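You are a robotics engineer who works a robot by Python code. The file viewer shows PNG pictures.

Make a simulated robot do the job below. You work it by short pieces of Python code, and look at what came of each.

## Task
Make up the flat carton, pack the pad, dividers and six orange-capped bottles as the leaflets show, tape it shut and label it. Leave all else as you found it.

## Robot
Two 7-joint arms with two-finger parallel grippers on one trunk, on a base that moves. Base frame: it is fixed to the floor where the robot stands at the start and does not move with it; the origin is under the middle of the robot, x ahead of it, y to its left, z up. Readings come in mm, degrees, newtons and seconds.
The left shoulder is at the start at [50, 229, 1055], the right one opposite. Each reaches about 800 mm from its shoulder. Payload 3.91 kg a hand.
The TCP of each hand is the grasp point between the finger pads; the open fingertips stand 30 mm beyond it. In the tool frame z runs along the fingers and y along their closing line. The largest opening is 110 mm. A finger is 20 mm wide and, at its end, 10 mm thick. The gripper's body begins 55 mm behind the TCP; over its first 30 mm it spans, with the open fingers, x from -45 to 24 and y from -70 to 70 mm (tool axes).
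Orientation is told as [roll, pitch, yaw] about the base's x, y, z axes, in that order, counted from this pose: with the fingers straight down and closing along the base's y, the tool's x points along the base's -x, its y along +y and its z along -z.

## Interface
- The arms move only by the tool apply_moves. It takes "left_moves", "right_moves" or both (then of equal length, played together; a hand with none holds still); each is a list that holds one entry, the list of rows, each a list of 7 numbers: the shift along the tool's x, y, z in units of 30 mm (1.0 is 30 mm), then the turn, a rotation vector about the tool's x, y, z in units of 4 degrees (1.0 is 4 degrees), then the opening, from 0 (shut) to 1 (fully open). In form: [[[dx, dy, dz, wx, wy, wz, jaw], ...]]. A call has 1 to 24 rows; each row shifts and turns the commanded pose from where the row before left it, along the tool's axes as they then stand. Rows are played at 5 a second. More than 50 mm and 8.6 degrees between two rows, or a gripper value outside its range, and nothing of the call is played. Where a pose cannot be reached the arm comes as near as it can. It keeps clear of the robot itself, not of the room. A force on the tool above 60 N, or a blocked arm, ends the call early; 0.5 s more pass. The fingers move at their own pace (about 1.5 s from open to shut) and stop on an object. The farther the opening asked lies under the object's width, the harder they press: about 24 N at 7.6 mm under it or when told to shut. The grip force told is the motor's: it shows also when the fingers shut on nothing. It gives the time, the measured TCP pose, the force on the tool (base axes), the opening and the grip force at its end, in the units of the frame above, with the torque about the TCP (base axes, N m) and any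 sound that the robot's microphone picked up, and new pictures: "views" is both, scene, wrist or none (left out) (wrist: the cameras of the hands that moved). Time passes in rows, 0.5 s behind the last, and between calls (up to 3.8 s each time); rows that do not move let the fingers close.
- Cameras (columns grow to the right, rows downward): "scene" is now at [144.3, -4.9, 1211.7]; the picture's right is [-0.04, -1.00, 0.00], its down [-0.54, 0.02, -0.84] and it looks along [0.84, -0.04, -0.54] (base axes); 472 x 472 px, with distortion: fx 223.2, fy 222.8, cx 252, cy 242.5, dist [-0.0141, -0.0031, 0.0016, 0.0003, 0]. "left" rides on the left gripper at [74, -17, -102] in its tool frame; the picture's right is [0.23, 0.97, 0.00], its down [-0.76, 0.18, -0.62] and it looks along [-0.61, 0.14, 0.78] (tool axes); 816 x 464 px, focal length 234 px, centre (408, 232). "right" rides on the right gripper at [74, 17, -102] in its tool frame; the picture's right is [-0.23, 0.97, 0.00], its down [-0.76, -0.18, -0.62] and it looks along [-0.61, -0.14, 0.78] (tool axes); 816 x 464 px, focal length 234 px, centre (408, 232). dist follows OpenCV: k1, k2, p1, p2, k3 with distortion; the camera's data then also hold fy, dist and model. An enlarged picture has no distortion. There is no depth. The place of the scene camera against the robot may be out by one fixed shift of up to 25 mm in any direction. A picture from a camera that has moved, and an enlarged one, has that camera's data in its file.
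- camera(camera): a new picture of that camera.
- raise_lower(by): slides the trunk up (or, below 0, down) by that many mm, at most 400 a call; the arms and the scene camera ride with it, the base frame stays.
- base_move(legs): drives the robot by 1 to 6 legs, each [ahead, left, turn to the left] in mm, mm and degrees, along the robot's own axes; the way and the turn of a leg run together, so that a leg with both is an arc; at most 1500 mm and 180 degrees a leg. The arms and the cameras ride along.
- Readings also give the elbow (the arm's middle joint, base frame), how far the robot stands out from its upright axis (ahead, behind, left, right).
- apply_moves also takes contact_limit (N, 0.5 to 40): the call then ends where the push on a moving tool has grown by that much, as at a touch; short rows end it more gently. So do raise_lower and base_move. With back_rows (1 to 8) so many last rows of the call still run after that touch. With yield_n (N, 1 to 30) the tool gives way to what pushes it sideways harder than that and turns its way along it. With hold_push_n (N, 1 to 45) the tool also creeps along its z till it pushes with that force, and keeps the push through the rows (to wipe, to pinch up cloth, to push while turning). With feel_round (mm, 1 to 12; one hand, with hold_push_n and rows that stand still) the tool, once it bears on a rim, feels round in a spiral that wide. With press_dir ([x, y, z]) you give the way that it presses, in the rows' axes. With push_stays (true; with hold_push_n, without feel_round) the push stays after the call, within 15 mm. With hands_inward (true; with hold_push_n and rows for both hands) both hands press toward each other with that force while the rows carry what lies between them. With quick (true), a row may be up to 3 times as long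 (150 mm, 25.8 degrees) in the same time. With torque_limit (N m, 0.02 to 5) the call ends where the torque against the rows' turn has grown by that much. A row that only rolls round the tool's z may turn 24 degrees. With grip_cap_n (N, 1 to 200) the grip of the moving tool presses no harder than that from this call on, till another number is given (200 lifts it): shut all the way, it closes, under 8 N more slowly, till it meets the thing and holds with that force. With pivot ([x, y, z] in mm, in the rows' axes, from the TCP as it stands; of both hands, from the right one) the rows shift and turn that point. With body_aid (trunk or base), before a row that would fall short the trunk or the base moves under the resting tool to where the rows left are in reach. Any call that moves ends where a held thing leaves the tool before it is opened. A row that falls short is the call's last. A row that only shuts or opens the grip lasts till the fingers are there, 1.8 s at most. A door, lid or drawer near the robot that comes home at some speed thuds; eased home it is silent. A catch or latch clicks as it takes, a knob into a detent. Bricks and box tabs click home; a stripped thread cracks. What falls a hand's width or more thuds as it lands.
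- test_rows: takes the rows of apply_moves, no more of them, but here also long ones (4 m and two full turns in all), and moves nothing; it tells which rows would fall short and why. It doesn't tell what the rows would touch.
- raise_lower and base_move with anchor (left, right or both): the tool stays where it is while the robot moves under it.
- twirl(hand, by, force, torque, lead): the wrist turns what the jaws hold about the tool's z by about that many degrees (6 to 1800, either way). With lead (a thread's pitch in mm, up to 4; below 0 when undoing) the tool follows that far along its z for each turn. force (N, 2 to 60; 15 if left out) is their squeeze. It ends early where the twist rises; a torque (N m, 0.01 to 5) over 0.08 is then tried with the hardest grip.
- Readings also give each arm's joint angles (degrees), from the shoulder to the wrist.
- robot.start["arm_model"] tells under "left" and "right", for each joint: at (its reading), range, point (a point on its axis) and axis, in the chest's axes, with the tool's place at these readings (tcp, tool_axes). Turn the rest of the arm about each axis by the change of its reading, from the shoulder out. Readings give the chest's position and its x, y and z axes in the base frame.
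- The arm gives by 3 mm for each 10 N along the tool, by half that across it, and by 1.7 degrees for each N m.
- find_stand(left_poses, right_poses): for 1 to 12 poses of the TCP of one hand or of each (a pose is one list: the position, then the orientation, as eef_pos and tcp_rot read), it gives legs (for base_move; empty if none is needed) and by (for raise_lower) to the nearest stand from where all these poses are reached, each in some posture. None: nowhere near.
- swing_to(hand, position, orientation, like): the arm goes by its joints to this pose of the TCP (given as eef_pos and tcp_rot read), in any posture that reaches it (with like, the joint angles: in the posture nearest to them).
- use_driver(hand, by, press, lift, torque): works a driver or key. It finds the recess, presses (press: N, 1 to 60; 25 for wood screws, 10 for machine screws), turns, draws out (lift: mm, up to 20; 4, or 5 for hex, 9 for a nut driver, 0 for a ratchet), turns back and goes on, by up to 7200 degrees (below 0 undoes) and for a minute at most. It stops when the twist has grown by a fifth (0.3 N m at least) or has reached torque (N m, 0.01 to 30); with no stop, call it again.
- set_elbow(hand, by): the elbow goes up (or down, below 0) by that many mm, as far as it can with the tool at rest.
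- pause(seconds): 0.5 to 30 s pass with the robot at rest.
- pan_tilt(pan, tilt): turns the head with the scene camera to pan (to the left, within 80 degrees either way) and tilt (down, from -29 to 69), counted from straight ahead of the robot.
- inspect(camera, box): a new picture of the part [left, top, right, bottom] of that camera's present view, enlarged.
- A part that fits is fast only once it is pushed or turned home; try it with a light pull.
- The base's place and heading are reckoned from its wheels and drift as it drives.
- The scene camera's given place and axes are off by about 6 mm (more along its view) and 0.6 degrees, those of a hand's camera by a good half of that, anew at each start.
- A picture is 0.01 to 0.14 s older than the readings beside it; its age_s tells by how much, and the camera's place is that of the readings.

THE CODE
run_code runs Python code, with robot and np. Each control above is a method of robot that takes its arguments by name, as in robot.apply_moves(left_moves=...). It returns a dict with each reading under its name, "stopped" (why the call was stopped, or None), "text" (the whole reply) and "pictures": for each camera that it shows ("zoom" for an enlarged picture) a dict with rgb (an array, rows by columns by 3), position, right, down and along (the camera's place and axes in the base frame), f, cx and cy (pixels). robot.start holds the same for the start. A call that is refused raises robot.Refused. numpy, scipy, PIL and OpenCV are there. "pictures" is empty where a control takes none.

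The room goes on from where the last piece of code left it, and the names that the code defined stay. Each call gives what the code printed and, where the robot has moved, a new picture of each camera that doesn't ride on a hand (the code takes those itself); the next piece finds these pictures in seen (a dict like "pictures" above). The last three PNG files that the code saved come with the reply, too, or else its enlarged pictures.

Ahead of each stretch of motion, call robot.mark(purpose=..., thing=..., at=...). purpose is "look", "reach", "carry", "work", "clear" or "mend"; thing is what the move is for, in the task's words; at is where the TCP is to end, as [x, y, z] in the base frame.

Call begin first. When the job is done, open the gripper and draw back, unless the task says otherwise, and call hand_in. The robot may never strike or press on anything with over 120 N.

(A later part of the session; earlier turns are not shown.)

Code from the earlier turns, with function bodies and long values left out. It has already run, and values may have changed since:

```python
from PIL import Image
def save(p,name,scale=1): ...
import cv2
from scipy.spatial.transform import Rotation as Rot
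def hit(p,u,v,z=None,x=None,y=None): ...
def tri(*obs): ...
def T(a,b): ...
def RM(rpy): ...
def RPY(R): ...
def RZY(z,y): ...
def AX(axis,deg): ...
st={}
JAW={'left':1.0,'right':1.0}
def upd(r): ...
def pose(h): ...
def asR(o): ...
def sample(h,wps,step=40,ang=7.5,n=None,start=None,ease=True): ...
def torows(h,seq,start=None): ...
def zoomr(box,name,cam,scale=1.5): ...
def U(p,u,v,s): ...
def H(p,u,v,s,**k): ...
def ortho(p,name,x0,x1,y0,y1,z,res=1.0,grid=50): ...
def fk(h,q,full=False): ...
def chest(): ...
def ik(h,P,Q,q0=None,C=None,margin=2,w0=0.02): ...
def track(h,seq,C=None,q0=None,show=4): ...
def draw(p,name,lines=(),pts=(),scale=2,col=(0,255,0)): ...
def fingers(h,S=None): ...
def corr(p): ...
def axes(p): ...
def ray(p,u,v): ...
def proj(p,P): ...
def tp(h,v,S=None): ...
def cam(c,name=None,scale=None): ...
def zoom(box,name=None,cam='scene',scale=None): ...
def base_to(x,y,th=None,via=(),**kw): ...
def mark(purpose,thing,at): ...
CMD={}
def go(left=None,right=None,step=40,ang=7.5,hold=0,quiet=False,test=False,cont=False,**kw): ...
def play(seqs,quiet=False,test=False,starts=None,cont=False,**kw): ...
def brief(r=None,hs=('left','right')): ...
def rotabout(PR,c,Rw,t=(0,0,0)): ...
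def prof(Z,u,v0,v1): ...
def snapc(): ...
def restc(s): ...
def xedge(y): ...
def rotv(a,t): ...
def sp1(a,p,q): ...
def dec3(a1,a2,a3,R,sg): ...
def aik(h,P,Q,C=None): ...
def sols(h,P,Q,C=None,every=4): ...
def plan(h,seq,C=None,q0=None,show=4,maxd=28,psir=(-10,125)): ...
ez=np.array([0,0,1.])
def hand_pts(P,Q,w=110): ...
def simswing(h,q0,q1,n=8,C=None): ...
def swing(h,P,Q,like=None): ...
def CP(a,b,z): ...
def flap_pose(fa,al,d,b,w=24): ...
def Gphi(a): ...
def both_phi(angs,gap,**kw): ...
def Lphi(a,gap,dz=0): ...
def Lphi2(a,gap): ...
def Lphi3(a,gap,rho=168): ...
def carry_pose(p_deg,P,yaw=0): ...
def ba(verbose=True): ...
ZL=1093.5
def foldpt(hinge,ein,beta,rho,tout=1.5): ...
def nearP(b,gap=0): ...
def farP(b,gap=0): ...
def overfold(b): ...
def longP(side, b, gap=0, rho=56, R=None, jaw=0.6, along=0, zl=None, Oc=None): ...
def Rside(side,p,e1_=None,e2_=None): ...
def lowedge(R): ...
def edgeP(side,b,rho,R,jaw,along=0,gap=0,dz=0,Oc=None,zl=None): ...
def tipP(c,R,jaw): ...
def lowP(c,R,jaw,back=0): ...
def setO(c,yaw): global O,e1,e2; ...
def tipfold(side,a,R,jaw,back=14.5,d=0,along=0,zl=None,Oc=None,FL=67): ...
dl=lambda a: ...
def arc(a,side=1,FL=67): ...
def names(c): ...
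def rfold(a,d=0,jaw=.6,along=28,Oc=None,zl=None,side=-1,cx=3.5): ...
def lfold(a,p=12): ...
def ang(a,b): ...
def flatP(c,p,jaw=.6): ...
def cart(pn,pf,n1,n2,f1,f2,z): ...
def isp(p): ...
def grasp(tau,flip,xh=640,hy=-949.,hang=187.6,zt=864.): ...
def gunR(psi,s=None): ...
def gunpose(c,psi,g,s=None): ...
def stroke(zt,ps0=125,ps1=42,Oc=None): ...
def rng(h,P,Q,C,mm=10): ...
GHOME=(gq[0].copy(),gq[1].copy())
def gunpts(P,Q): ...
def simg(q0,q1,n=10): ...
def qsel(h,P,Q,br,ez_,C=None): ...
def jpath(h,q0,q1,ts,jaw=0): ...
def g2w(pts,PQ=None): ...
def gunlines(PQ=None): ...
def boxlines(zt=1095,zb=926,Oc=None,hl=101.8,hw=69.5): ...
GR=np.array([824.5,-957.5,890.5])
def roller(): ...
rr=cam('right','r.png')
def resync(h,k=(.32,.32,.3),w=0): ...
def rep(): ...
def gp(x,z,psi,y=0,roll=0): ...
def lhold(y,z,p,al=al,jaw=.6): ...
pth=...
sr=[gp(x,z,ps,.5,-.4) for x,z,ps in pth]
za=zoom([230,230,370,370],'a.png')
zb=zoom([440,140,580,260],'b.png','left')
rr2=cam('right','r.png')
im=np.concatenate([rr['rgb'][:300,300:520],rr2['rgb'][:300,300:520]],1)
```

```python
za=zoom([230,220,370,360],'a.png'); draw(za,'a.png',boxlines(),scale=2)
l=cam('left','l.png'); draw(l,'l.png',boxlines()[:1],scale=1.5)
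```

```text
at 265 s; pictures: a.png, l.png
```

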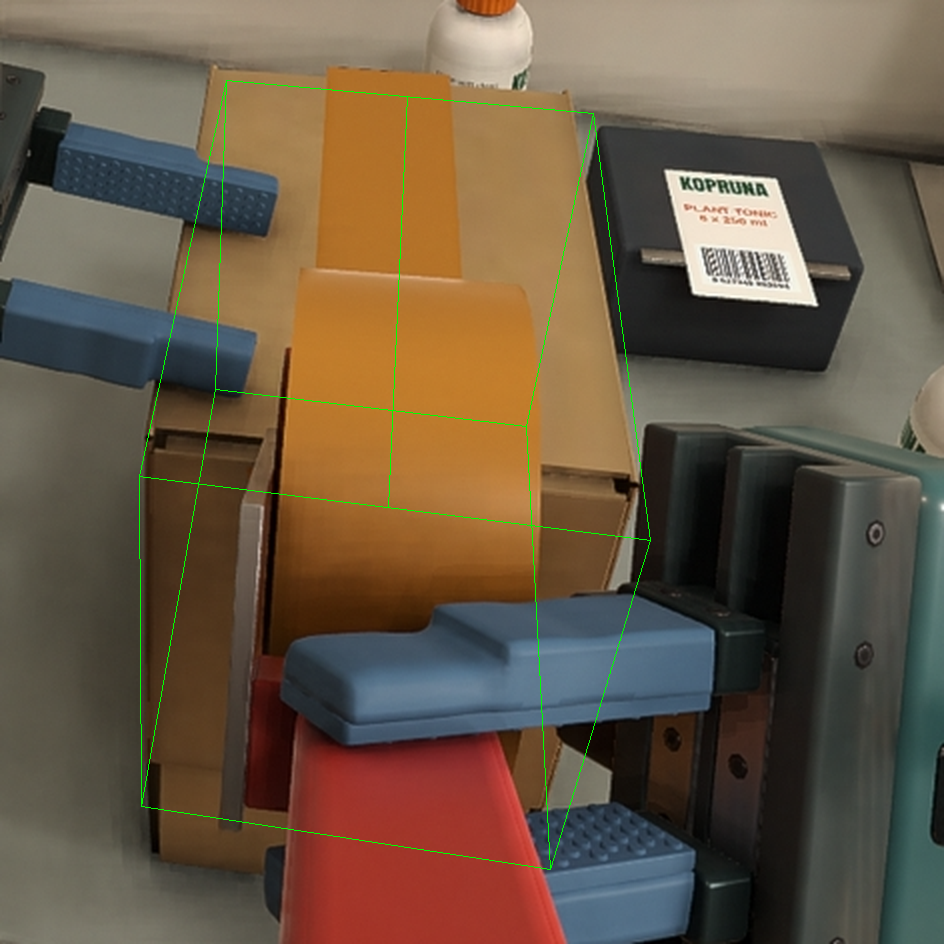

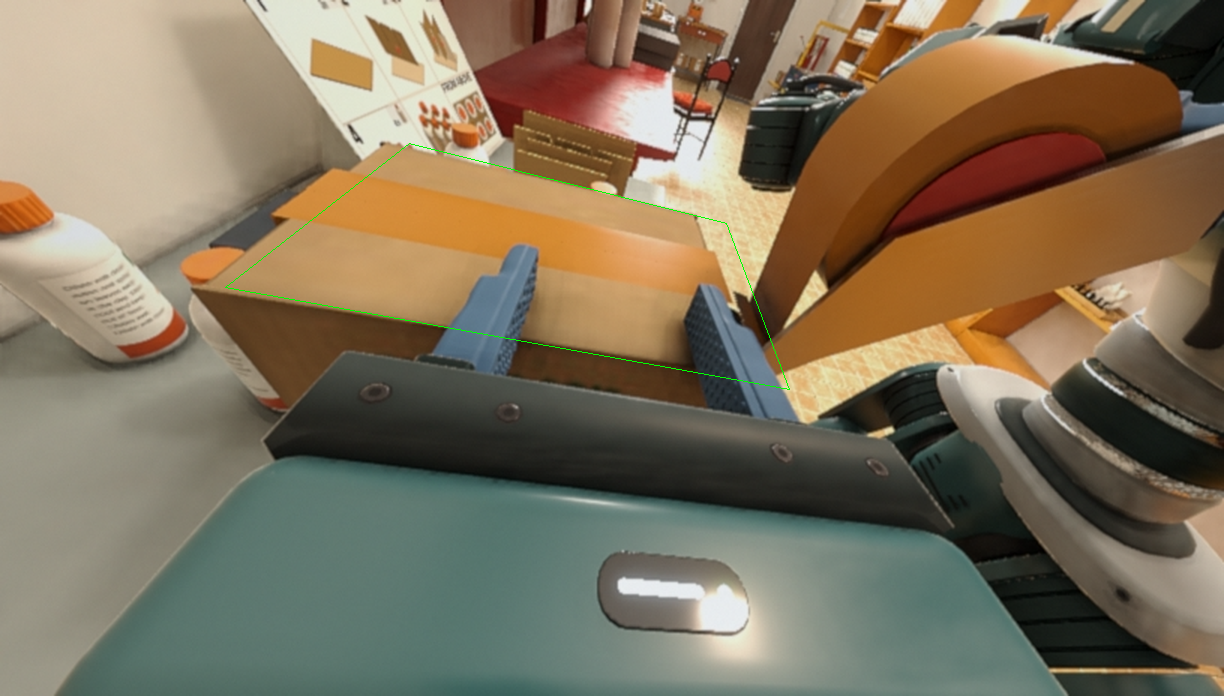

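```python
cart(za,za,(149,437),(633,485),(214,68),(567,93),ZL)
print(H(l,192,288,1.5,z=1094.5),H(l,387,143,1.5,z=1094.5),H(l,697,217,1.5,z=1094.5))
print('tape corner',H(zb,418,160,1.5,z=1095),H(zb,489,360,1.5,z=1095),'wall edge',H(zb,356,50,1.5,z=1090),H(zb,389,152,1.5,z=1090))
bl=g2w(GR+np.array([[-16,24.5,25],[-16,24.5,-25]])); print('blade model',bl,H(zb,484,311,1.5,y=bl[0][1]))
zs=zoom([240,290,330,380],'c.png')
```

```text
[ 552.4 -192.7 1093.5] [ 562.5 -329.  1093.5] [ 747.6 -178.  1094.5] [ 758.  -313.9 1094.5]
centre [ 655.2 -253.4 1094. ] long 4.30 4.42 short 4.23 4.37 skew 0.06
[ 747.3 -181.6 1094.5] [ 755.6 -318.  1094.5] [ 563.  -330.5 1094.5]
tape corner [ 555.8 -289.7 1095. ] [ 552.1 -242.9 1095. ] wall edge [ 559.5 -332.4 1090. ] [ 557.1 -299.5 1090. ]
blade model [[ 538.8 -288.4 1075.2]
 [ 536.6 -238.5 1074.9]] [ 533.9 -288.4 1072.8]
at 265 s; pictures: c.png
```

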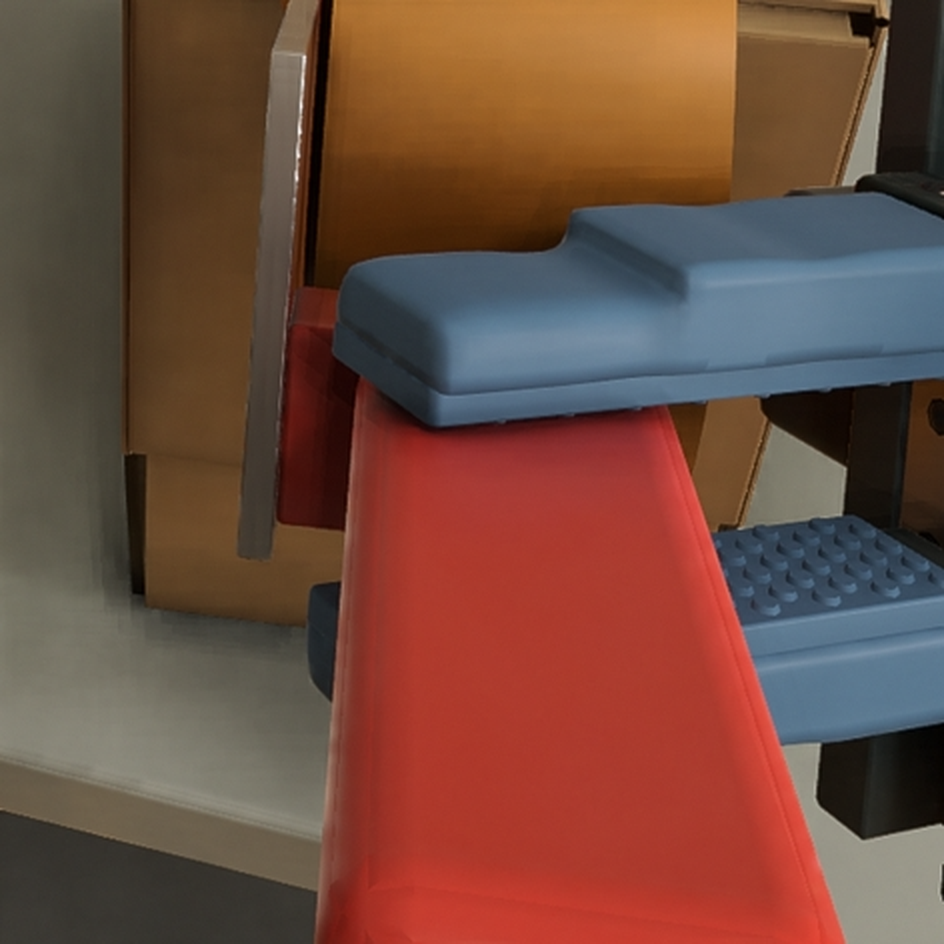

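```python
g=rotabout(GHOME,[629,-949,888],AX(ez,1.6),[2,0,0])
setO((655.2,-253.4),4.35); rep()
pl,Rl_=CMD['left']
mark('mend','tape',gp(-112,1050,42)[0])
pth=[(-126,1058,44),(-121,1072,43),(-117,1080,42),(-114,1080,42),(-112,1080,42),(-110,1080,42),(-110,1080,42),(-110,1080,42)]
sr=[gp(x,z,ps,0,-.4) for x,z,ps in pth]
sl=[(pl-ez*min(3,1.5*(i+1)),Rl_,.6) for i in range(len(sr))]
r=play({'right':sr,'left':sl},cont='left'); rep()
zb=zoom([440,140,580,260],'b.png','left'); draw(zb,'b.png',gunlines()[:2]+gunlines()[4:]+boxlines()[:1],scale=1.5)
```

```text
roller [-129.    -0.9 1044.1] psi 46.0 axis [-1.8  0.3] F-w [-0.5  0.2 -0.1] M at roller [-10. -30. -32.]
right p [410.4, -279.5, 1214.3] rot [108.8, 27.0, 41.9] F [-2.3, -0.4, -3.3] M [-0.11, 0.61, -0.01] w 22.9 g 24.0 elb [381, -698, 1109] q [53, 37, -65, 113, -14, 54, -149]
left p [612.8, -187.7, 1108.2] rot [-0.9, 81.9, 91.8] F [0.5, -0.1, 17.5] M [-0.48, 0.18, -0.01] w 66.4 g 0.1 elb [346, 154, 1138] q [53, 49, -59, 90, -34, 54, -82]
roller [-112.     1.9 1081.5] psi 42.0 axis [0.2 0.2] F-w [-2.3 -0.2  1.1] M at roller [ 26. 209.  -2.]
at 267 s; pictures: scene, b.png
```

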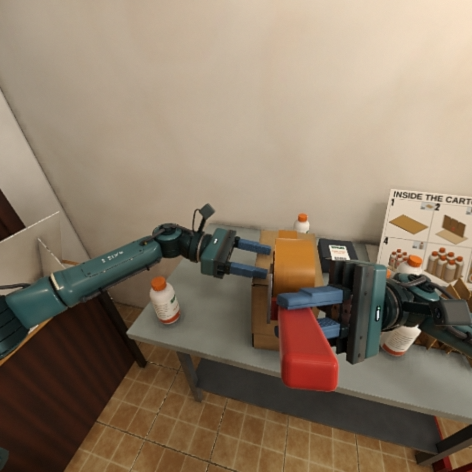

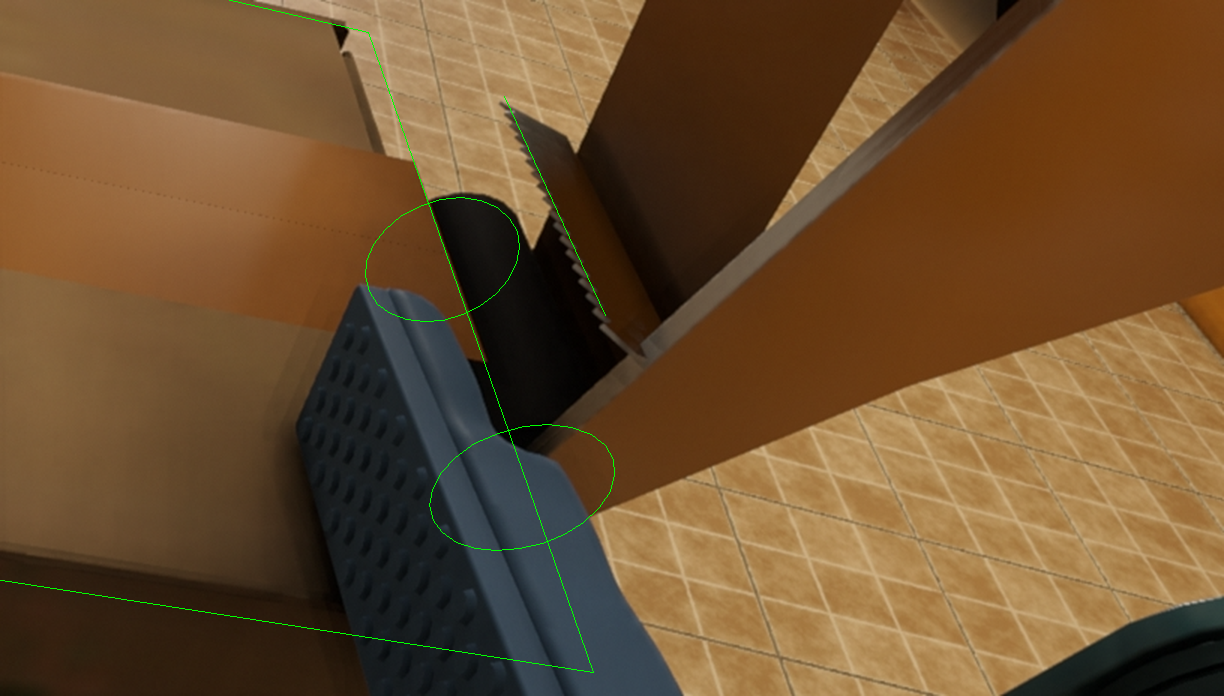

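```python
pth=[(-108.5,1080,42),(-107.5,1079,42),(-107.5,1075,42),(-107.5,1070,42),(-107.5,1065,42),(-107.5,1065,42),(-107.5,1065,42)]
r=play({'right':[gp(x,z,ps,-.5,-.4) for x,z,ps in pth]},cont=True); rep(); brief(None,['left'])
zb=zoom([440,140,580,260],'b.png','left'); draw(zb,'b.png',gunlines()[:2]+gunlines()[4:]+boxlines()[:1],scale=1.5)
```

```text
> heard: rip
right p [411.6, -280.3, 1200.4] rot [109.2, 27.4, 42.2] F [-5.4, 0.1, -3.0] M [-0.14, 0.84, -0.05] w 22.9 g 23.9 elb [376, -697, 1103] q [51, 37, -65, 112, -15, 56, -150]
roller [-112.1    1.4 1066.4] psi 42.6 axis [0.3 0.2] F-w [-5.4  0.5  1.4] M at roller [ -87.   68. -170.]
left p [612.7, -187.8, 1108.2] rot [-0.9, 81.8, 91.9] F [-0.2, 1.1, 17.0] M [-0.5, 0.17, 0.02] w 66.4 g 0.1 elb [346, 154, 1138] q [53, 49, -59, 90, -34, 54, -82]
at 268 s; pictures: scene, b.png
```

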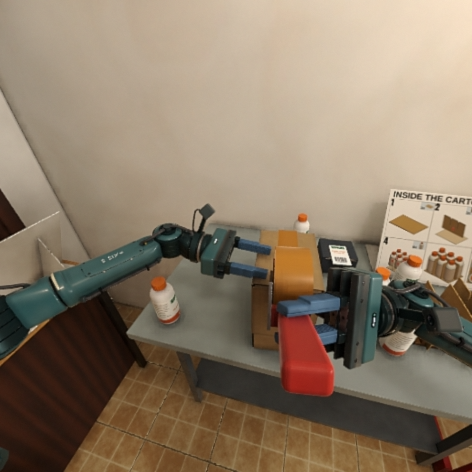

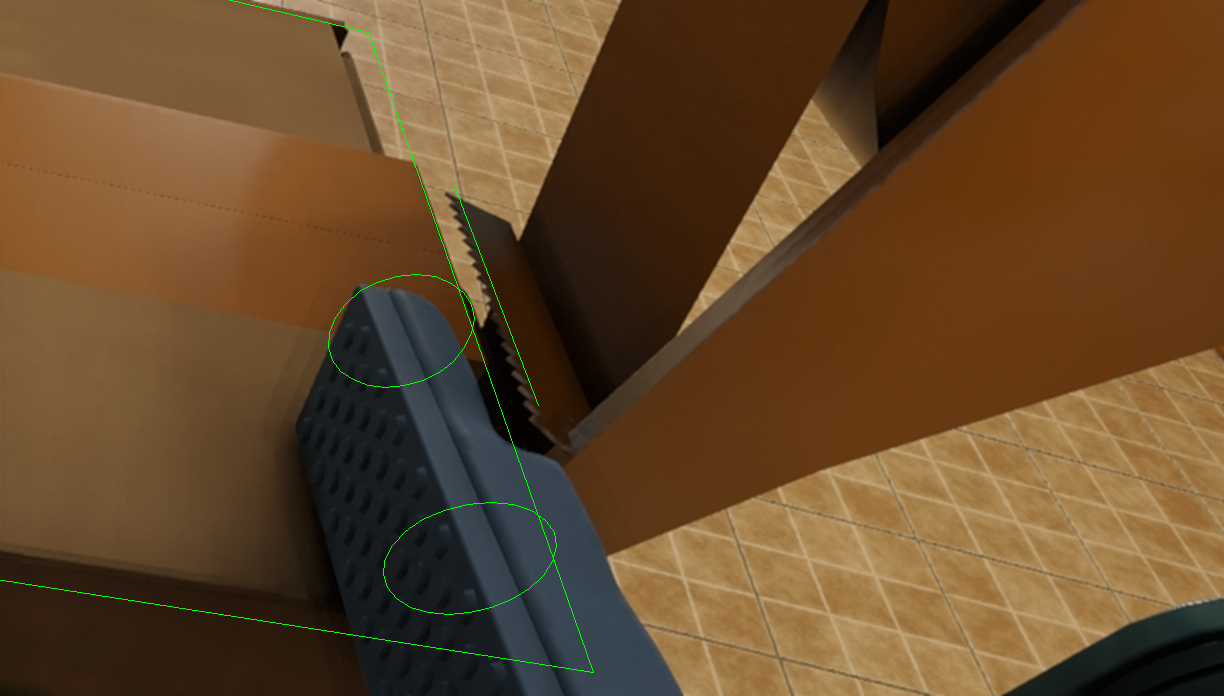

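```python
pth=[(-108,1060,42),(-108,1054,42),(-108,1048,42),(-108,1045,42),(-108,1045,42),(-108,1045,42)]
r=play({'right':[gp(x,z,ps,-.5,-.4) for x,z,ps in pth]},cont=True); rep()
pth=[(-108,1045,46),(-108,1045,50),(-108,1045,54),(-108.5,1045,57),(-109.5,1045,60),(-110.5,1045,63),(-110.5,1045,63),(-110.5,1045,63)]
r=play({'right':[gp(x,z,ps,-.5,-.4) for x,z,ps in pth]},cont=True); rep(); brief(None,['left'])
zb=zoom([440,140,580,260],'b.png','left'); draw(zb,'b.png',gunlines()[:2]+gunlines()[4:]+boxlines()[:1],scale=1.5)
za=zoom([230,220,370,360],'a.png')
```

```text
> heard: rip
right p [411.8, -280.3, 1179.6] rot [109.1, 27.4, 42.1] F [-4.4, -0.1, -4.0] M [-0.08, 0.86, -0.01] w 23.0 g 23.9 elb [369, -692, 1092] q [49, 36, -66, 110, -16, 57, -152]
roller [-111.8    1.1 1045.7] psi 42.5 axis [0.3 0.2] F-w [-4.4  0.2  0.4] M at roller [ 21.  83. -83.]
  > heard: snap
right p [464.2, -275.4, 1218.8] rot [126.4, 42.9, 52.1] F [-3.3, 0.2, -4.8] M [0.01, 0.78, 0.03] w 23.0 g 24.2 elb [383, -684, 1102] q [52, 34, -65, 105, -3, 53, -139]
roller [-115.6    1.8 1046.3] psi 63.4 axis [0.3 0.1] F-w [-3.3  0.4 -0.4] M at roller [ 65. -18. -35.]
left p [612.6, -188.2, 1108.2] rot [-0.8, 81.8, 92.0] F [-0.6, 0.3, 17.3] M [-0.5, 0.16, 0.01] w 66.5 g 0.1 elb [349, 153, 1134] q [53, 49, -59, 90, -34, 54, -82]
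at 271 s; pictures: scene, b.png, a.png
```

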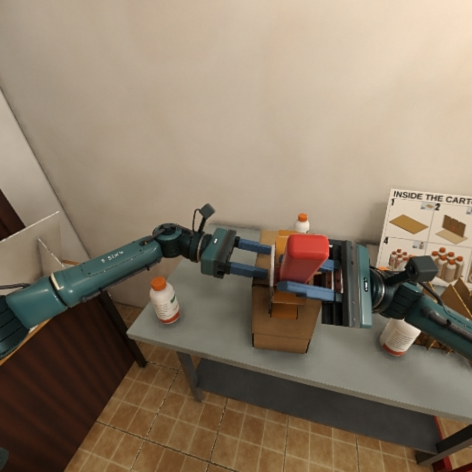

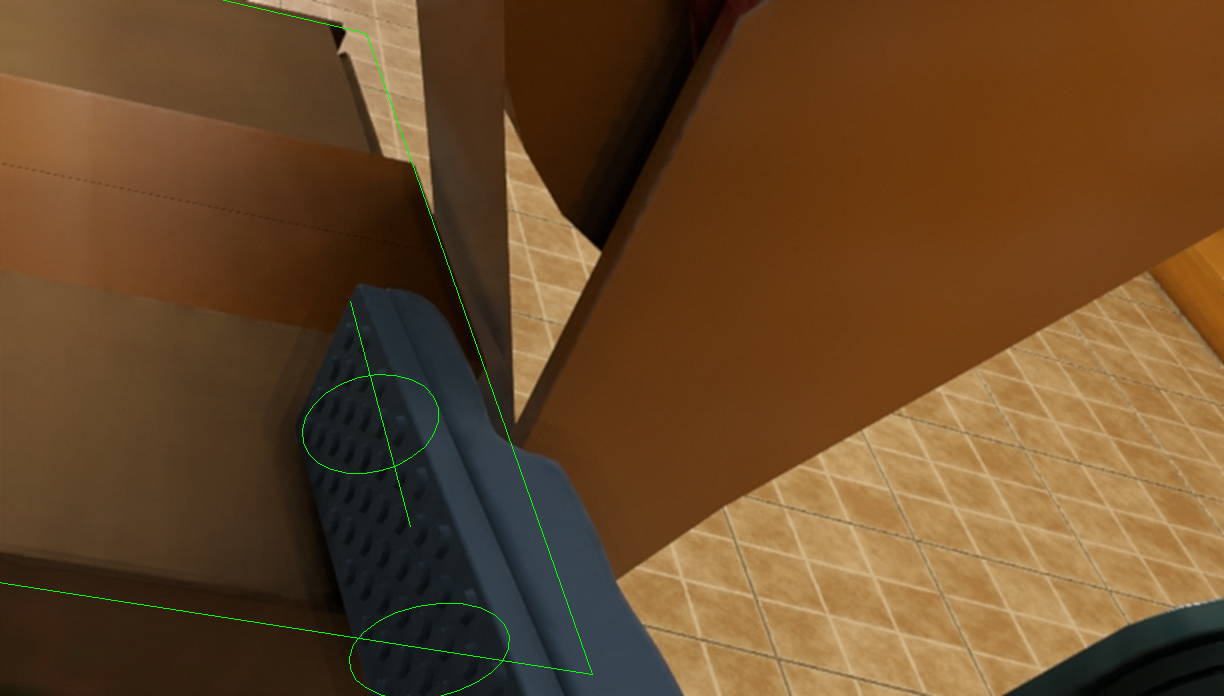

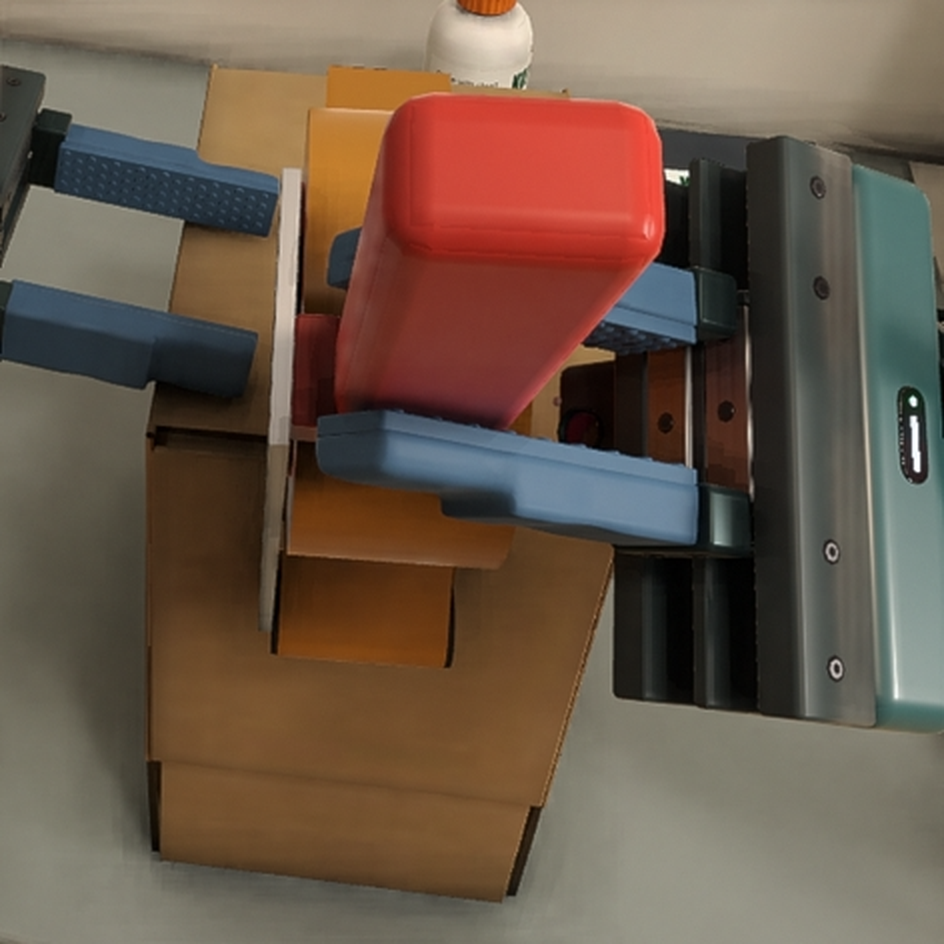

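```python
def flip_pose(side,cam0,lam,th,c,yaw,d,jaw=.8,h0=10):
    """carton frame at centre c (mid wall), turned th about its e2; hand lean lam; d squeeze"""
    Rw=AX(ez,yaw)@AX([0,1,0],th); l_=np.radians(lam)
    z=np.array([0,-side*np.cos(l_),-np.sin(l_)]); R=RZY(z,[-1,0,0])
    if (R[2,0]>0)!=(cam0>0): R=RZY(z,[1,0,0])
    up=np.sign(R[2,0]); edge=np.array([up*9.3*(1 if lam>=0 else -1),0,30]); C=np.array([0,side*(69.9-d),h0-(18.6 if lam<0 else 0)])
    return (np.array(c)+Rw@(C-R@edge),Rw@R,jaw)
def flipseq(side,cam0,sg,c0,c1,y0,y1,d=3,n=24,lam0=35):
    out=[]
    for t in np.linspace(0,1,n+1):
        c=np.array(c0)*(1-t)+np.array(c1)*t
        out.append(flip_pose(side,cam0,lam0*np.cos(np.pi*t),sg*180*t,c,y0+(y1-y0)*t,d))
    return out
C_=[280,-370,1258,0]
for sg in(1,-1):
  for side,h in((1,'left'),(-1,'right')):
    for cam0 in(1,-1):
        seq=[flip_pose(side,cam0,35,0,[655,-253,1010],4,3)]+flipseq(side,cam0,sg,[640,-255,1075],[640,-265,1075],4,0)+[flip_pose(side,cam0,-35,180,[640,-270,944],0,3)]
        for br in(0,1):
            q0,m=qsel(h,*seq[0][:2],br,1150,C_)
            mm,path=plan(h,seq,C=C_,q0=q0,show=0,maxd=35)
            if mm>0: print(sg,h,'cam',cam0,'br',br,'m %d'%mm,np.round(path[0][0]).astype(int),np.round(path[13][0]).astype(int),np.round(path[-1][0]).astype(int),'elbz',[int(p[2][2]) for p in path[::5]])
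```

```text
1 left cam 1 br 0 m 15 [ 14  70 -26 116 -63  60 -67] [ -3  51  -4 108 -41  71   6] [  4  52 -17 110 -78  71 109] elbz [1150, 1152, 1107, 1061, 1095, 1112]
1 left cam -1 br 1 m 15 [ 14  70 -26 116 117 -60 -67] [ -3  41   3 108 130 -78  13] [  4  52 -17 110 102 -71 109] elbz [1150, 1122, 1056, 1024, 1050, 1097]
1 right cam 1 br 0 m 10 [ 65  40 -83 112 -81  40 -38] [  70   46 -101  112   15   27  -42] [ 47  42 -75 113  85 -39 -38] elbz [1154, 1191, 1185, 1177, 1123, 1148]
1 right cam -1 br 0 m 10 [ 78  40 -98 112 -71  30 138] [  74   45 -107  112   23   28  131] [ 15  23 -34 113  69 -72 133] elbz [1202, 1239, 1200, 1177, 1090, 1011]
1 right cam -1 br 1 m 10 [ 65  40 -83 112  99 -40 -38] [ 13  22 -28 112 103 -59  26] [ 10  14 -26 113  63 -81 129] elbz [1154, 1102, 1017, 962, 964, 988]
-1 left cam 1 br 1 m 13 [ 14  70 -26 116 117 -60 113] [ -4  41   3 109 130 -78  13] [ 11  61 -29 110 110 -62 -74] elbz [1150, 1101, 1026, 1040, 1130, 1161]
-1 left cam -1 br 0 m 13 [ 14  70 -26 116 -63  60 113] [ -4  51  -4 109 -41  71   6] [ 15  64 -35 110 -67  59 -76] elbz [1150, 1118, 1051, 1089, 1144, 1178]
-1 right cam 1 br 1 m 12 [ 65  40 -83 112  99 -40 142] [  74   46 -107  113   24   28  130] [  77   41 -112  113  -76   15  138] elbz [1154, 1147, 1166, 1194, 1232, 1289]
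-1 right cam -1 br 0 m 12 [ 42  33 -56 112 -95  60 143] [ 10  16 -22 113 -82  66  28] [  25   33  -48  113 -105   59  -42] elbz [1066, 1003, 962, 978, 1035, 1057]
-1 right cam -1 br 1 m 12 [ 65  40 -83 112  99 -40 -38] [  70   46 -101  113   15   27  -43] [  69   43 -102  113  -84   22  -38] elbz [1154, 1165, 1166, 1180, 1216, 1236]
at 271 s; pictures: none, as the robot has not moved
```

```python
for C_ in([230,-250,1258,0],[180,-250,1258,0],[180,-200,1258,0],[230,-200,1200,0]):
  print(C_)
  for sg,side,h,cam0,br in((1,1,'left',1,0),(1,-1,'right',-1,1)):
        seq=[flip_pose(side,cam0,35,0,[655,-253,1010],4,3)]+flipseq(side,cam0,sg,[640,-255,1075],[640,-265,1075],4,0)+[flip_pose(side,cam0,-35,180,[640,-270,944],0,3)]
        for k in(0,7,13,19,26): print('  ',h,k,rng(h,*seq[k][:2],C_,6))
```

```text
[230, -250, 1258, 0]
   left 0 wr [ 637.   -1. 1139.] | br0 z968..1312 q5 -115..-6 q6 106..22 q7 -54..-99 | br1 z968..1284 q5 64..153 q6 -106..-23 q7 125..97
   left 7 wr [ 692.   16. 1141.] | br0 z991..1319 q5 -87..15 q6 108..54 q7 -11..-75 | br1 z1015..1210 q5 104..157 q6 -93..-56 q7 165..133
   left 13 wr [ 631.   27. 1075.] | br0 z958..1272 q5 -90..40 q6 99..49 q7 27..-59 | br1 z958..1020 q5 89..123 q6 -99..-59 q7 -152..-164 | br1 z1234..1272 q5 -154..-139 q6 -44..-49 q7 131..120
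   left 19 wr [ 570.    7. 1140.] | br0 z954..1307 q5 -114..67 q6 97..16 q7 84..-37 | br1 z954..1227 q5 65..151 q6 -97..-7 q7 -95..-128 | br1 z1276..1307 q5 -131..-112 q6 -10..-16 q7 158..142
   left 26 wr [ 640.  -18. 1071.] | br0 z958..1275 q5 -124..5 q6 107..21 q7 109..62 | br1 z958..1237 q5 55..155 q6 -107..-23 q7 -70..-93
   right 0 wr [ 673. -505. 1139.] | br0 z982..1320 q5 -109..0 q6 108..33 q7 120..72 | br1 z982..1266 q5 70..151 q6 -108..-37 q7 -59..-86
   right 7 wr [ 720. -524. 1141.] | br0 z1011..1312 q5 -79..11 q6 108..64 q7 163..105 | br1 z1011..1196 q5 100..154 q6 -108..-67 q7 -16..-46
   right 13 wr [ 651. -547. 1075.] | br0 z963..1016 q5 -87..-56 q6 105..69 q7 -153..-164 | br0 z1152..1272 q5 -10..33 q6 50..55 q7 162..127 | br1 z963..1111 q5 92..154 q6 -105..-53 q7 26..-6 | br1 z1247..1272 q5 -155..-146 q6 -52..-55 q7 -45..-52
   right 19 wr [ 580. -534. 1140.] | br0 z955..1249 q5 -109..-3 q6 100..14 q7 -97..-152 | br0 z1340..1353 q5 59..64 q6 26..29 q7 151..148 | br1 z955..1216 q5 70..148 q6 -100..-17 q7 82..51 | br1 z1282..1297 q5 -154..-143 q6 -16..-18 q7 0..-9 | br1 z1340..1353 q5 -120..-115 q6 -26..-29 q7 -28..-31
   right 26 wr [ 640. -522. 1071.] | br0 z958..1280 q5 -118..3 q6 108..26 q7 -70..-119 | br1 z958..1230 q5 61..150 q6 -108..-29 q7 109..87
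[180, -250, 1258, 0]
   left 0 wr [ 637.   -1. 1139.] | br0 z985..1316 q5 -119..2 q6 107..29 q7 -59..-104 | br1 z985..1264 q5 60..151 q6 -107..-31 q7 120..99
   left 7 wr [ 692.   16. 1141.] | br0 z1015..1315 q5 -89..18 q6 108..62 q7 -17..-75 | br1 z1015..1195 q5 90..155 q6 -108..-64 q7 162..135
   left 13 wr [ 631.   27. 1075.] | br0 z972..1276 q5 -92..42 q6 98..55 q7 23..-54 | br1 z972..1021 q5 87..122 q6 -98..-64 q7 -156..-165 | br1 z1229..1276 q5 -155..-137 q6 -48..-55 q7 137..125
   left 19 wr [ 570.    7. 1140.] | br0 z964..1317 q5 -115..58 q6 95..21 q7 81..-23 | br1 z964..1209 q5 64..144 q6 -95..-14 q7 -98..-120 | br1 z1303..1317 q5 -128..-121 q6 -18..-21 q7 162..156
   left 26 wr [ 640.  -18. 1071.] | br0 z975..1277 q5 -129..10 q6 107..29 q7 105..61 | br1 z975..1220 q5 50..152 q6 -107..-31 q7 -74..-90
   right 0 wr [ 673. -505. 1139.] | br0 z1004..1319 q5 -111..5 q6 106..41 q7 115..69 | br1 z1004..1259 q5 68..155 q6 -106..-43 q7 -64..-89
   right 7 wr [ 720. -524. 1141.] | br0 z1043..1304 q5 -79..14 q6 107..72 q7 156..106 | br1 z1043..1196 q5 100..155 q6 -107..-74 q7 -23..-48
   right 13 wr [ 651. -547. 1075.] | br0 z981..1013 q5 -89..-60 q6 104..76 q7 -157..-164 | br0 z1153..1273 q5 -9..36 q6 55..62 q7 163..131 | br1 z981..1115 q5 90..156 q6 -104..-57 q7 22..-7 | br1 z1240..1273 q5 -156..-143 q6 -57..-62 q7 -40..-48
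   right 19 wr [ 580. -534. 1140.] | br0 z967..1262 q5 -111..6 q6 99..19 q7 -99..-159 | br1 z967..1214 q5 68..153 q6 -99..-21 q7 80..48 | br1 z1292..1306 q5 -151..-142 q6 -21..-23 q7 2..-4
   right 26 wr [ 640. -522. 1071.] | br0 z974..1281 q5 -123..9 q6 108..34 q7 -75..-120 | br1 z974..1225 q5 56..155 q6 -108..-36 q7 104..84
[180, -200, 1258, 0]
   left 0 wr [ 637.   -1. 1139.] | br0 z988..1322 q5 -130..10 q6 108..23 q7 -61..-107 | br1 z988..1270 q5 49..152 q6 -108..-25 q7 118..102
   left 7 wr [ 692.   16. 1141.] | br0 z1012..1311 q5 -96..20 q6 107..57 q7 -16..-74 | br1 z1012..1203 q5 83..157 q6 -107..-57 q7 163..135
   left 13 wr [ 631.   27. 1075.] | br0 z972..1282 q5 -96..52 q6 93..52 q7 23..-60 | br1 z972..1024 q5 83..121 q6 -93..-56 q7 -156..-164 | br1 z1209..1282 q5 -157..-127 q6 -41..-52 q7 138..119
   left 19 wr [ 570.    7. 1140.] | br0 z966..1323 q5 -122..82 q6 91..20 q7 83..-42 | br1 z966..1216 q5 57..132 q6 -91..-6 q7 -96..-106 | br1 z1264..1323 q5 -126..-97 q6 -7..-20 q7 158..137
   left 26 wr [ 640.  -18. 1071.] | br0 z977..1272 q5 -132..12 q6 103..24 q7 107..63 | br1 z977..1226 q5 47..156 q6 -103..-26 q7 -72..-89
   right 0 wr [ 673. -505. 1139.] | br0 z1011..1311 q5 -104..0 q6 107..47 q7 113..70 | br1 z1011..1252 q5 75..153 q6 -107..-50 q7 -66..-91
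   right 7 wr [ 720. -524. 1141.] | br0 z1059..1304 q5 -70..13 q6 107..78 q7 152..104 | br1 z1059..1201 q5 109..156 q6 -107..-80 q7 -27..-51
   right 13 wr [ 651. -547. 1075.] | br0 z986..1013 q5 -85..-60 q6 108..85 q7 -157..-164 | br0 z1146..1274 q5 -13..32 q6 63..68 q7 165..133 | br1 z986..1110 q5 94..154 q6 -108..-66 q7 22..-5 | br1 z1254..1274 q5 -155..-147 q6 -65..-68 q7 -41..-46
   right 19 wr [ 580. -534. 1140.] | br0 z970..1284 q5 -105..13 q6 102..29 q7 -101..-165 | br1 z970..1207 q5 74..153 q6 -102..-31 q7 78..47 | br1 z1338..1350 q5 -138..-133 q6 -35..-37 q7 -8..-12
   right 26 wr [ 640. -522. 1071.] | br0 z979..1274 q5 -113..1 q6 107..40 q7 -75..-117 | br1 z979..1229 q5 66..157 q6 -107..-42 q7 104..79
[230, -200, 1200, 0]
   left 0 wr [ 637.   -1. 1139.] | br0 z926..1312 q5 -118..8 q6 108..18 q7 -42..-100 | br1 z926..1268 q5 61..153 q6 -108..-20 q7 137..110
   left 7 wr [ 692.   16. 1141.] | br0 z948..1304 q5 -91..23 q6 108..51 q7 -1..-72 | br1 z1070..1175 q5 128..157 q6 -64..-50 q7 164..143 | br1 z1304..1304 q5 -156..-156 q6 -51..-51 q7 107..107
   left 13 wr [ 631.   27. 1075.] | br0 z908..1262 q5 -95..54 q6 94..44 q7 37..-62 | br1 z908..1034 q5 84..136 q6 -94..-38 q7 -142..-164 | br1 z1189..1262 q5 -152..-125 q6 -33..-44 q7 137..117
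   left 19 wr [ 570.    7. 1140.] | br0 z909..1207 q5 -122..-114 q6 98..4 q7 95..150 | br0 z1243..1324 q5 126..100 q6 3..21 q7 -87..-53 | br1 z909..1324 q5 57..-79 q6 -98..-21 q7 -84..126
   left 26 wr [ 640.  -18. 1071.] | br0 z910..1263 q5 -127..12 q6 108..17 q7 121..66 | br1 z910..1223 q5 52..155 q6 -108..-18 q7 -58..-81
   right 0 wr [ 673. -505. 1139.] | br0 z954..1317 q5 -95..5 q6 108..43 q7 127..69 | br1 z954..1249 q5 84..157 q6 -108..-46 q7 -52..-87
   right 7 wr [ 720. -524. 1141.] | br0 z1004..1281 q5 -61..8 q6 101..72 q7 165..111 | br0 z1304..1304 q5 15..15 q6 73..73 q7 105..105 | br1 z989..1161 q5 113..155 q6 -107..-76 q7 -11..-41
   right 13 wr [ 651. -547. 1075.] | br0 z919..1017 q5 -80..-40 q6 108..66 q7 -142..-165 | br0 z1146..1233 q5 -3..23 q6 55..59 q7 164..141 | br1 z919..1071 q5 99..154 q6 -108..-59 q7 37..2 | br1 z1233..1233 q5 -156..-156 q6 -59..-59 q7 -38..-38
   right 19 wr [ 580. -534. 1140.] | br0 z913..1269 q5 -100..13 q6 107..26 q7 -86..-161 | br1 z913..1183 q5 79..150 q6 -107..-28 q7 93..57 | br1 z1286..1343 q5 -157..-131 q6 -27..-35 q7 11..-10
   right 26 wr [ 640. -522. 1071.] | br0 z920..1243 q5 -102..-12 q6 107..36 q7 -60..-103 | br1 z920..1216 q5 77..154 q6 -107..-38 q7 119..86
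at 271 s; pictures: none, as the robot has not moved
```

```python
Pw=[gp(-135,1050,61),gp(-140,1085,62,-50),gp(-120,1130,66,-120)]
qb,_=qsel('right',*Pw[-1][:2],0,1130); print(qb)
q1=np.array([74,84,-53,129,100,-101,15.])
simg(qb,q1,10)
```

```text
[  48.2   48.   -43.2  110.1   -1.5   61.1 -118.9]
0.0 [ 477. -397. 1306.] z [-36.  82.  45.] low [ 551. -406. 1119.] maxx [ 594. -400. 1232.] miny [ 546. -552. 1220.] maxy [ 590. -348. 1232.] elb [ 339. -747. 1123.]
0.1 [ 521. -403. 1339.] z [-9. 84. 54.] low [ 513. -417. 1138.] maxx [ 614. -363. 1263.] miny [ 538. -562. 1237.] maxy [ 520. -363. 1224.] elb [ 334. -760. 1140.]
0.2 [ 565. -417. 1356.] z [19. 82. 54.] low [ 475. -423. 1176.] maxx [ 627. -479. 1328.] miny [ 530. -573. 1253.] maxy [ 472. -371. 1193.] elb [ 327. -772. 1156.]
0.3 [ 606. -436. 1355.] z [45. 77. 45.] low [ 568. -438. 1221.] maxx [ 687. -422. 1426.] miny [ 520. -583. 1269.] maxy [ 455. -374. 1232.] elb [ 318. -783. 1172.]
0.4 [ 635. -460. 1337.] z [66. 69. 28.] low [ 586. -454. 1227.] maxx [ 740. -458. 1368.] miny [ 629. -600. 1340.] maxy [ 453. -377. 1295.] elb [ 308. -794. 1187.]
0.5 [ 649. -487. 1306.] z [80. 60.  5.] low [ 561. -463. 1227.] maxx [ 761. -499. 1313.] miny [ 628. -625. 1297.] maxy [ 477. -387. 1351.] elb [ 296. -803. 1202.]
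0.6 [ 644. -516. 1267.] z [ 84.  49. -22.] low [ 582. -549. 1207.] maxx [ 746. -541. 1227.] miny [ 600. -648. 1255.] maxy [ 522. -405. 1386.] elb [ 282. -811. 1215.]
0.7 [ 619. -545. 1226.] z [ 78.  39. -50.] low [ 677. -569. 1137.] maxx [ 692. -579. 1149.] miny [ 549. -666. 1224.] maxy [ 547. -429. 1273.] elb [ 268. -818. 1227.]
0.8 [ 575. -573. 1192.] z [ 62.  28. -74.] low [ 591. -600. 1087.] maxx [ 623. -485. 1357.] miny [ 483. -677. 1212.] maxy [ 550. -451. 1264.] elb [ 252. -824. 1238.]
0.9 [ 515. -601. 1168.] z [ 38.  16. -91.] low [ 490. -626. 1065.] maxx [ 634. -534. 1305.] miny [ 501. -688. 1279.] maxy [ 545. -481. 1241.] elb [ 235. -829. 1247.]
1.0 [ 447. -629. 1160.] z [ 11.   5. -99.] low [ 394. -669. 1070.] maxx [ 619. -574. 1257.] miny [ 450. -708. 1277.] maxy [ 488. -512. 1187.] elb [ 217. -833. 1255.]
at 271 s; pictures: none, as the robot has not moved
```

```python
pl,Rl_=CMD['left']
mark('clear','tape gun',Pw[-1][0])
sr=sample('right',Pw,35,7.5,start=CMD['right'])
sl=sample('left',[(pl+np.array([0,4,25]),Rside(1,12),.6),([570,-160,1178],Rside(1,33),.8)],30,7.5,n=len(sr),start=CMD['left'])
sr+=[sr[-1]]*(len(sl)-len(sr))
r=play({'right':sr,'left':sl},cont=True)
za=zoom([230,220,370,360],'a.png'); l=cam('left','l.png')
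```

```text
right p [477.2, -397.4, 1308.5] rot [129.0, 44.2, 54.0] F [0.2, 0.5, -3.2] M [-0.04, 0.2, 0.0] w 21.8 g 24.1 elb [341, -762, 1157] q [57, 53, -55, 110, 8, 62, -127]
left p [571.9, -158.6, 1180.2] rot [-0.3, 57.1, 94.5] F [1.0, 0.2, 1.1] M [0.01, 0.03, -0.01] w 88.0 g 0.0 elb [331, 190, 1225] q [76, 60, -68, 106, -54, 59, -49]
at 273 s; pictures: scene, a.png, l.png
```

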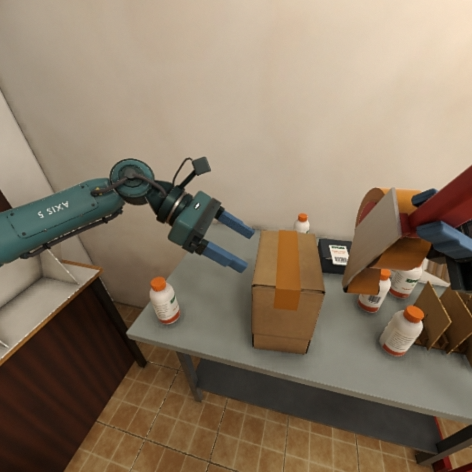

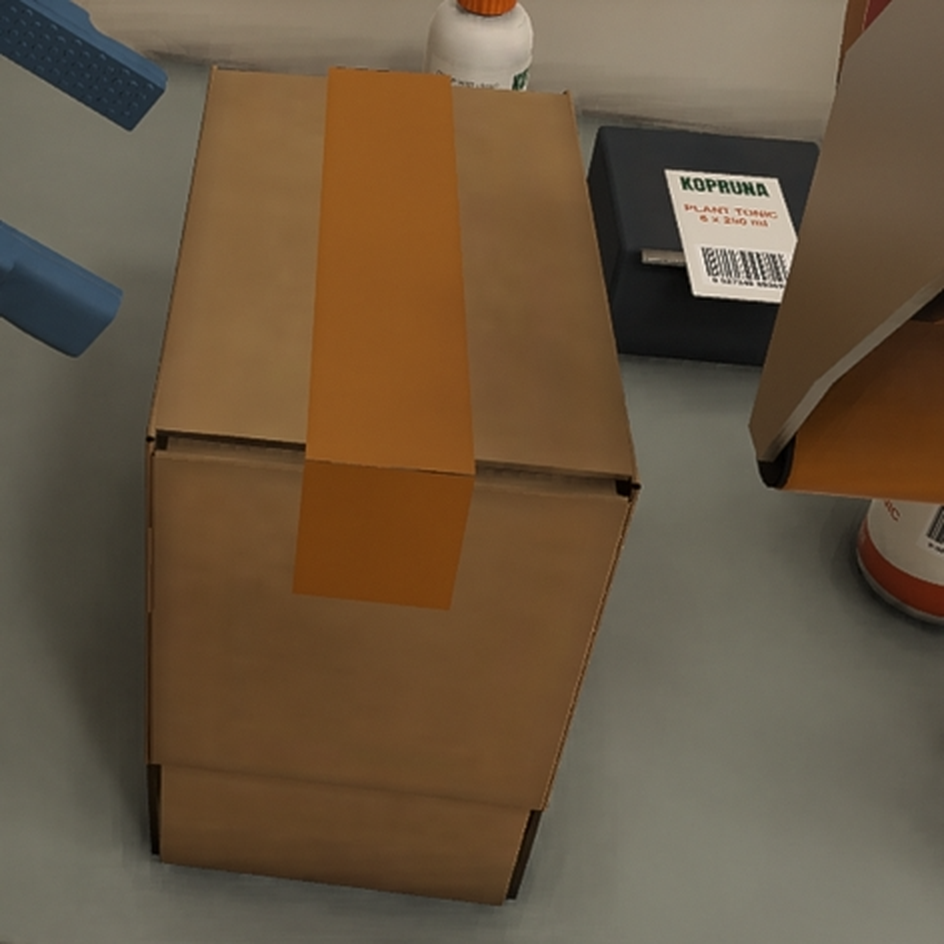

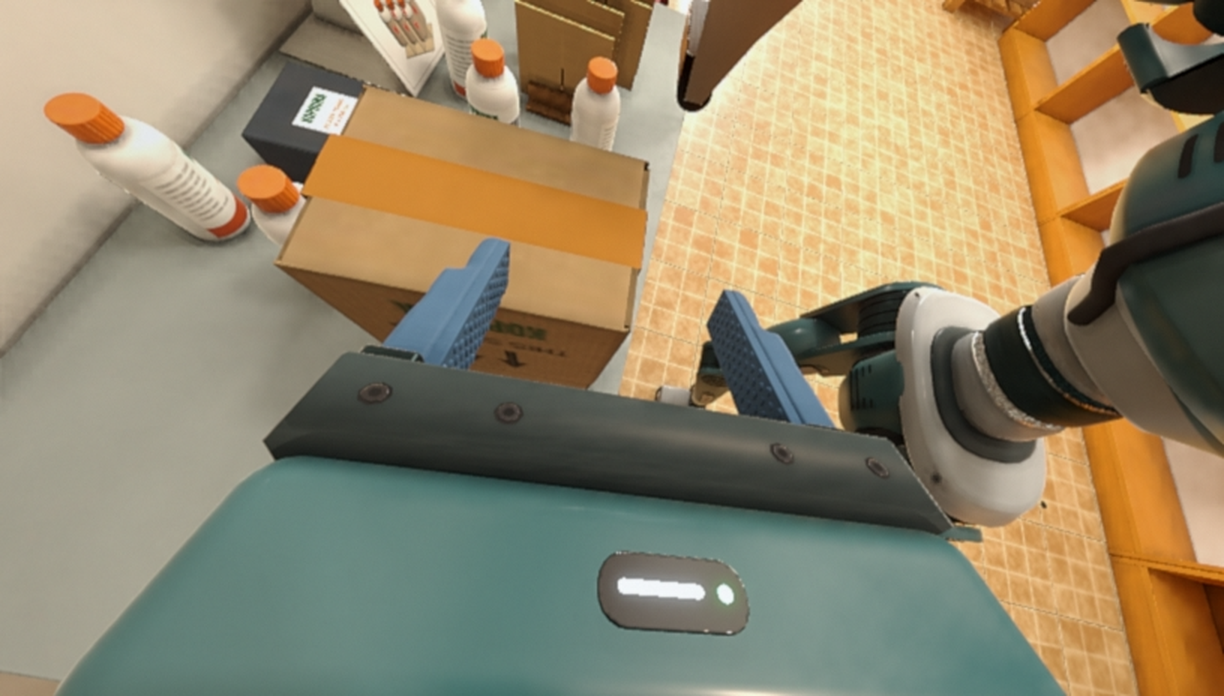

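```python
def jrows(h,qb,maxang=7.8,maxd=42):
    qa=np.array(st[h+'_joint angles']); n=4
    while True:
        JP=jpath(h,qa,qb,np.linspace(0,1,n+1),JAW[h])
        if max(np.degrees(Rot.from_matrix(a[1].T@b[1]).magnitude()) for a,b in zip(JP,JP[1:]))<maxang and max(np.linalg.norm(a[0]-b[0]) for a,b in zip(JP,JP[1:]))<maxd: break
        n+=1
    d0=CMD[h][0]-JP[0][0]; dR=CMD[h][1]@JP[0][1].T
    return [(p+d0,dR@R,j) for p,R,j in JP[1:]]
mark('carry','tape gun',GHOME[0])
JP=jrows('right',q1); print(len(JP))
_=play({'right':JP},cont=True,test=True)
r=play({'right':JP},cont=True)
```

```text
34
every row is in reach
right p [449.2, -627.4, 1157.9] rot [-0.4, -6.3, 30.5] F [-0.7, -0.8, -4.1] M [-0.18, 0.18, 0.0] w 21.8 g 24.1 elb [225, -834, 1245] q [61, 82, -39, 129, 98, -103, 16]
at 281 s; pictures: scene
```

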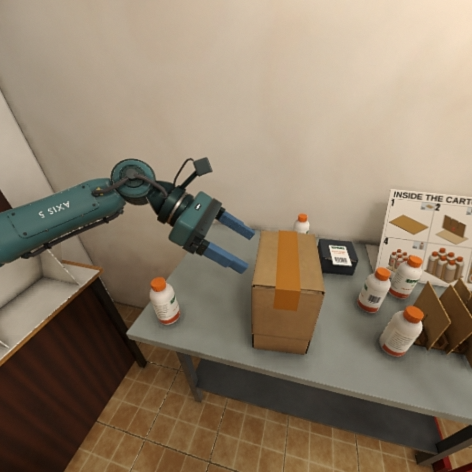

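```python
sc=snapc(); r=base_to(280,-373,0); restc(sc)
g=GHOME
W=[([615,-860,1135],RM([0,3,16]),0),([632,-940,1045],RM([0,17,8]),0),(GHOME[0]+ez*25,GHOME[1],0)]
r=go(right=W,step=42,cont=True,hold=1)
rr2=cam('right','r.png')
im=np.concatenate([rr['rgb'][:300,300:520],rr2['rgb'][:300,300:520]],1); Image.fromarray(im).resize((1320,900),Image.LANCZOS).save('a.png')
```

```text
left p [735.6, -238.6, 1179.4] rot [-0.1, 56.6, 94.4] F [-1.2, 0.0, 0.3] M [0.01, 0.0, 0.03] w 88.0 g 0.0 elb [504, 113, 1225] q [76, 60, -68, 106, -54, 59, -48]
right p [614.1, -706.1, 1157.9] rot [-0.8, -6.8, 30.3] F [0.8, 0.0, -4.7] M [-0.22, 0.18, 0.02] w 21.8 g 24.3 elb [385, -910, 1248] q [60, 82, -39, 129, 98, -102, 16]
base [283.6, -373.4, 0.1] chest [281.4, -373.7, 1259.5]
right p [636.8, -949.6, 923.4] rot [0.1, 32.4, 8.4] F [-0.3, 0.1, -4.9] M [-0.15, 0.27, 0.04] w 21.8 g 24.4 elb [455, -872, 1162] q [47, 63, -57, 58, 68, -107, -17]
at 286 s; pictures: scene, r.png, a.png
```

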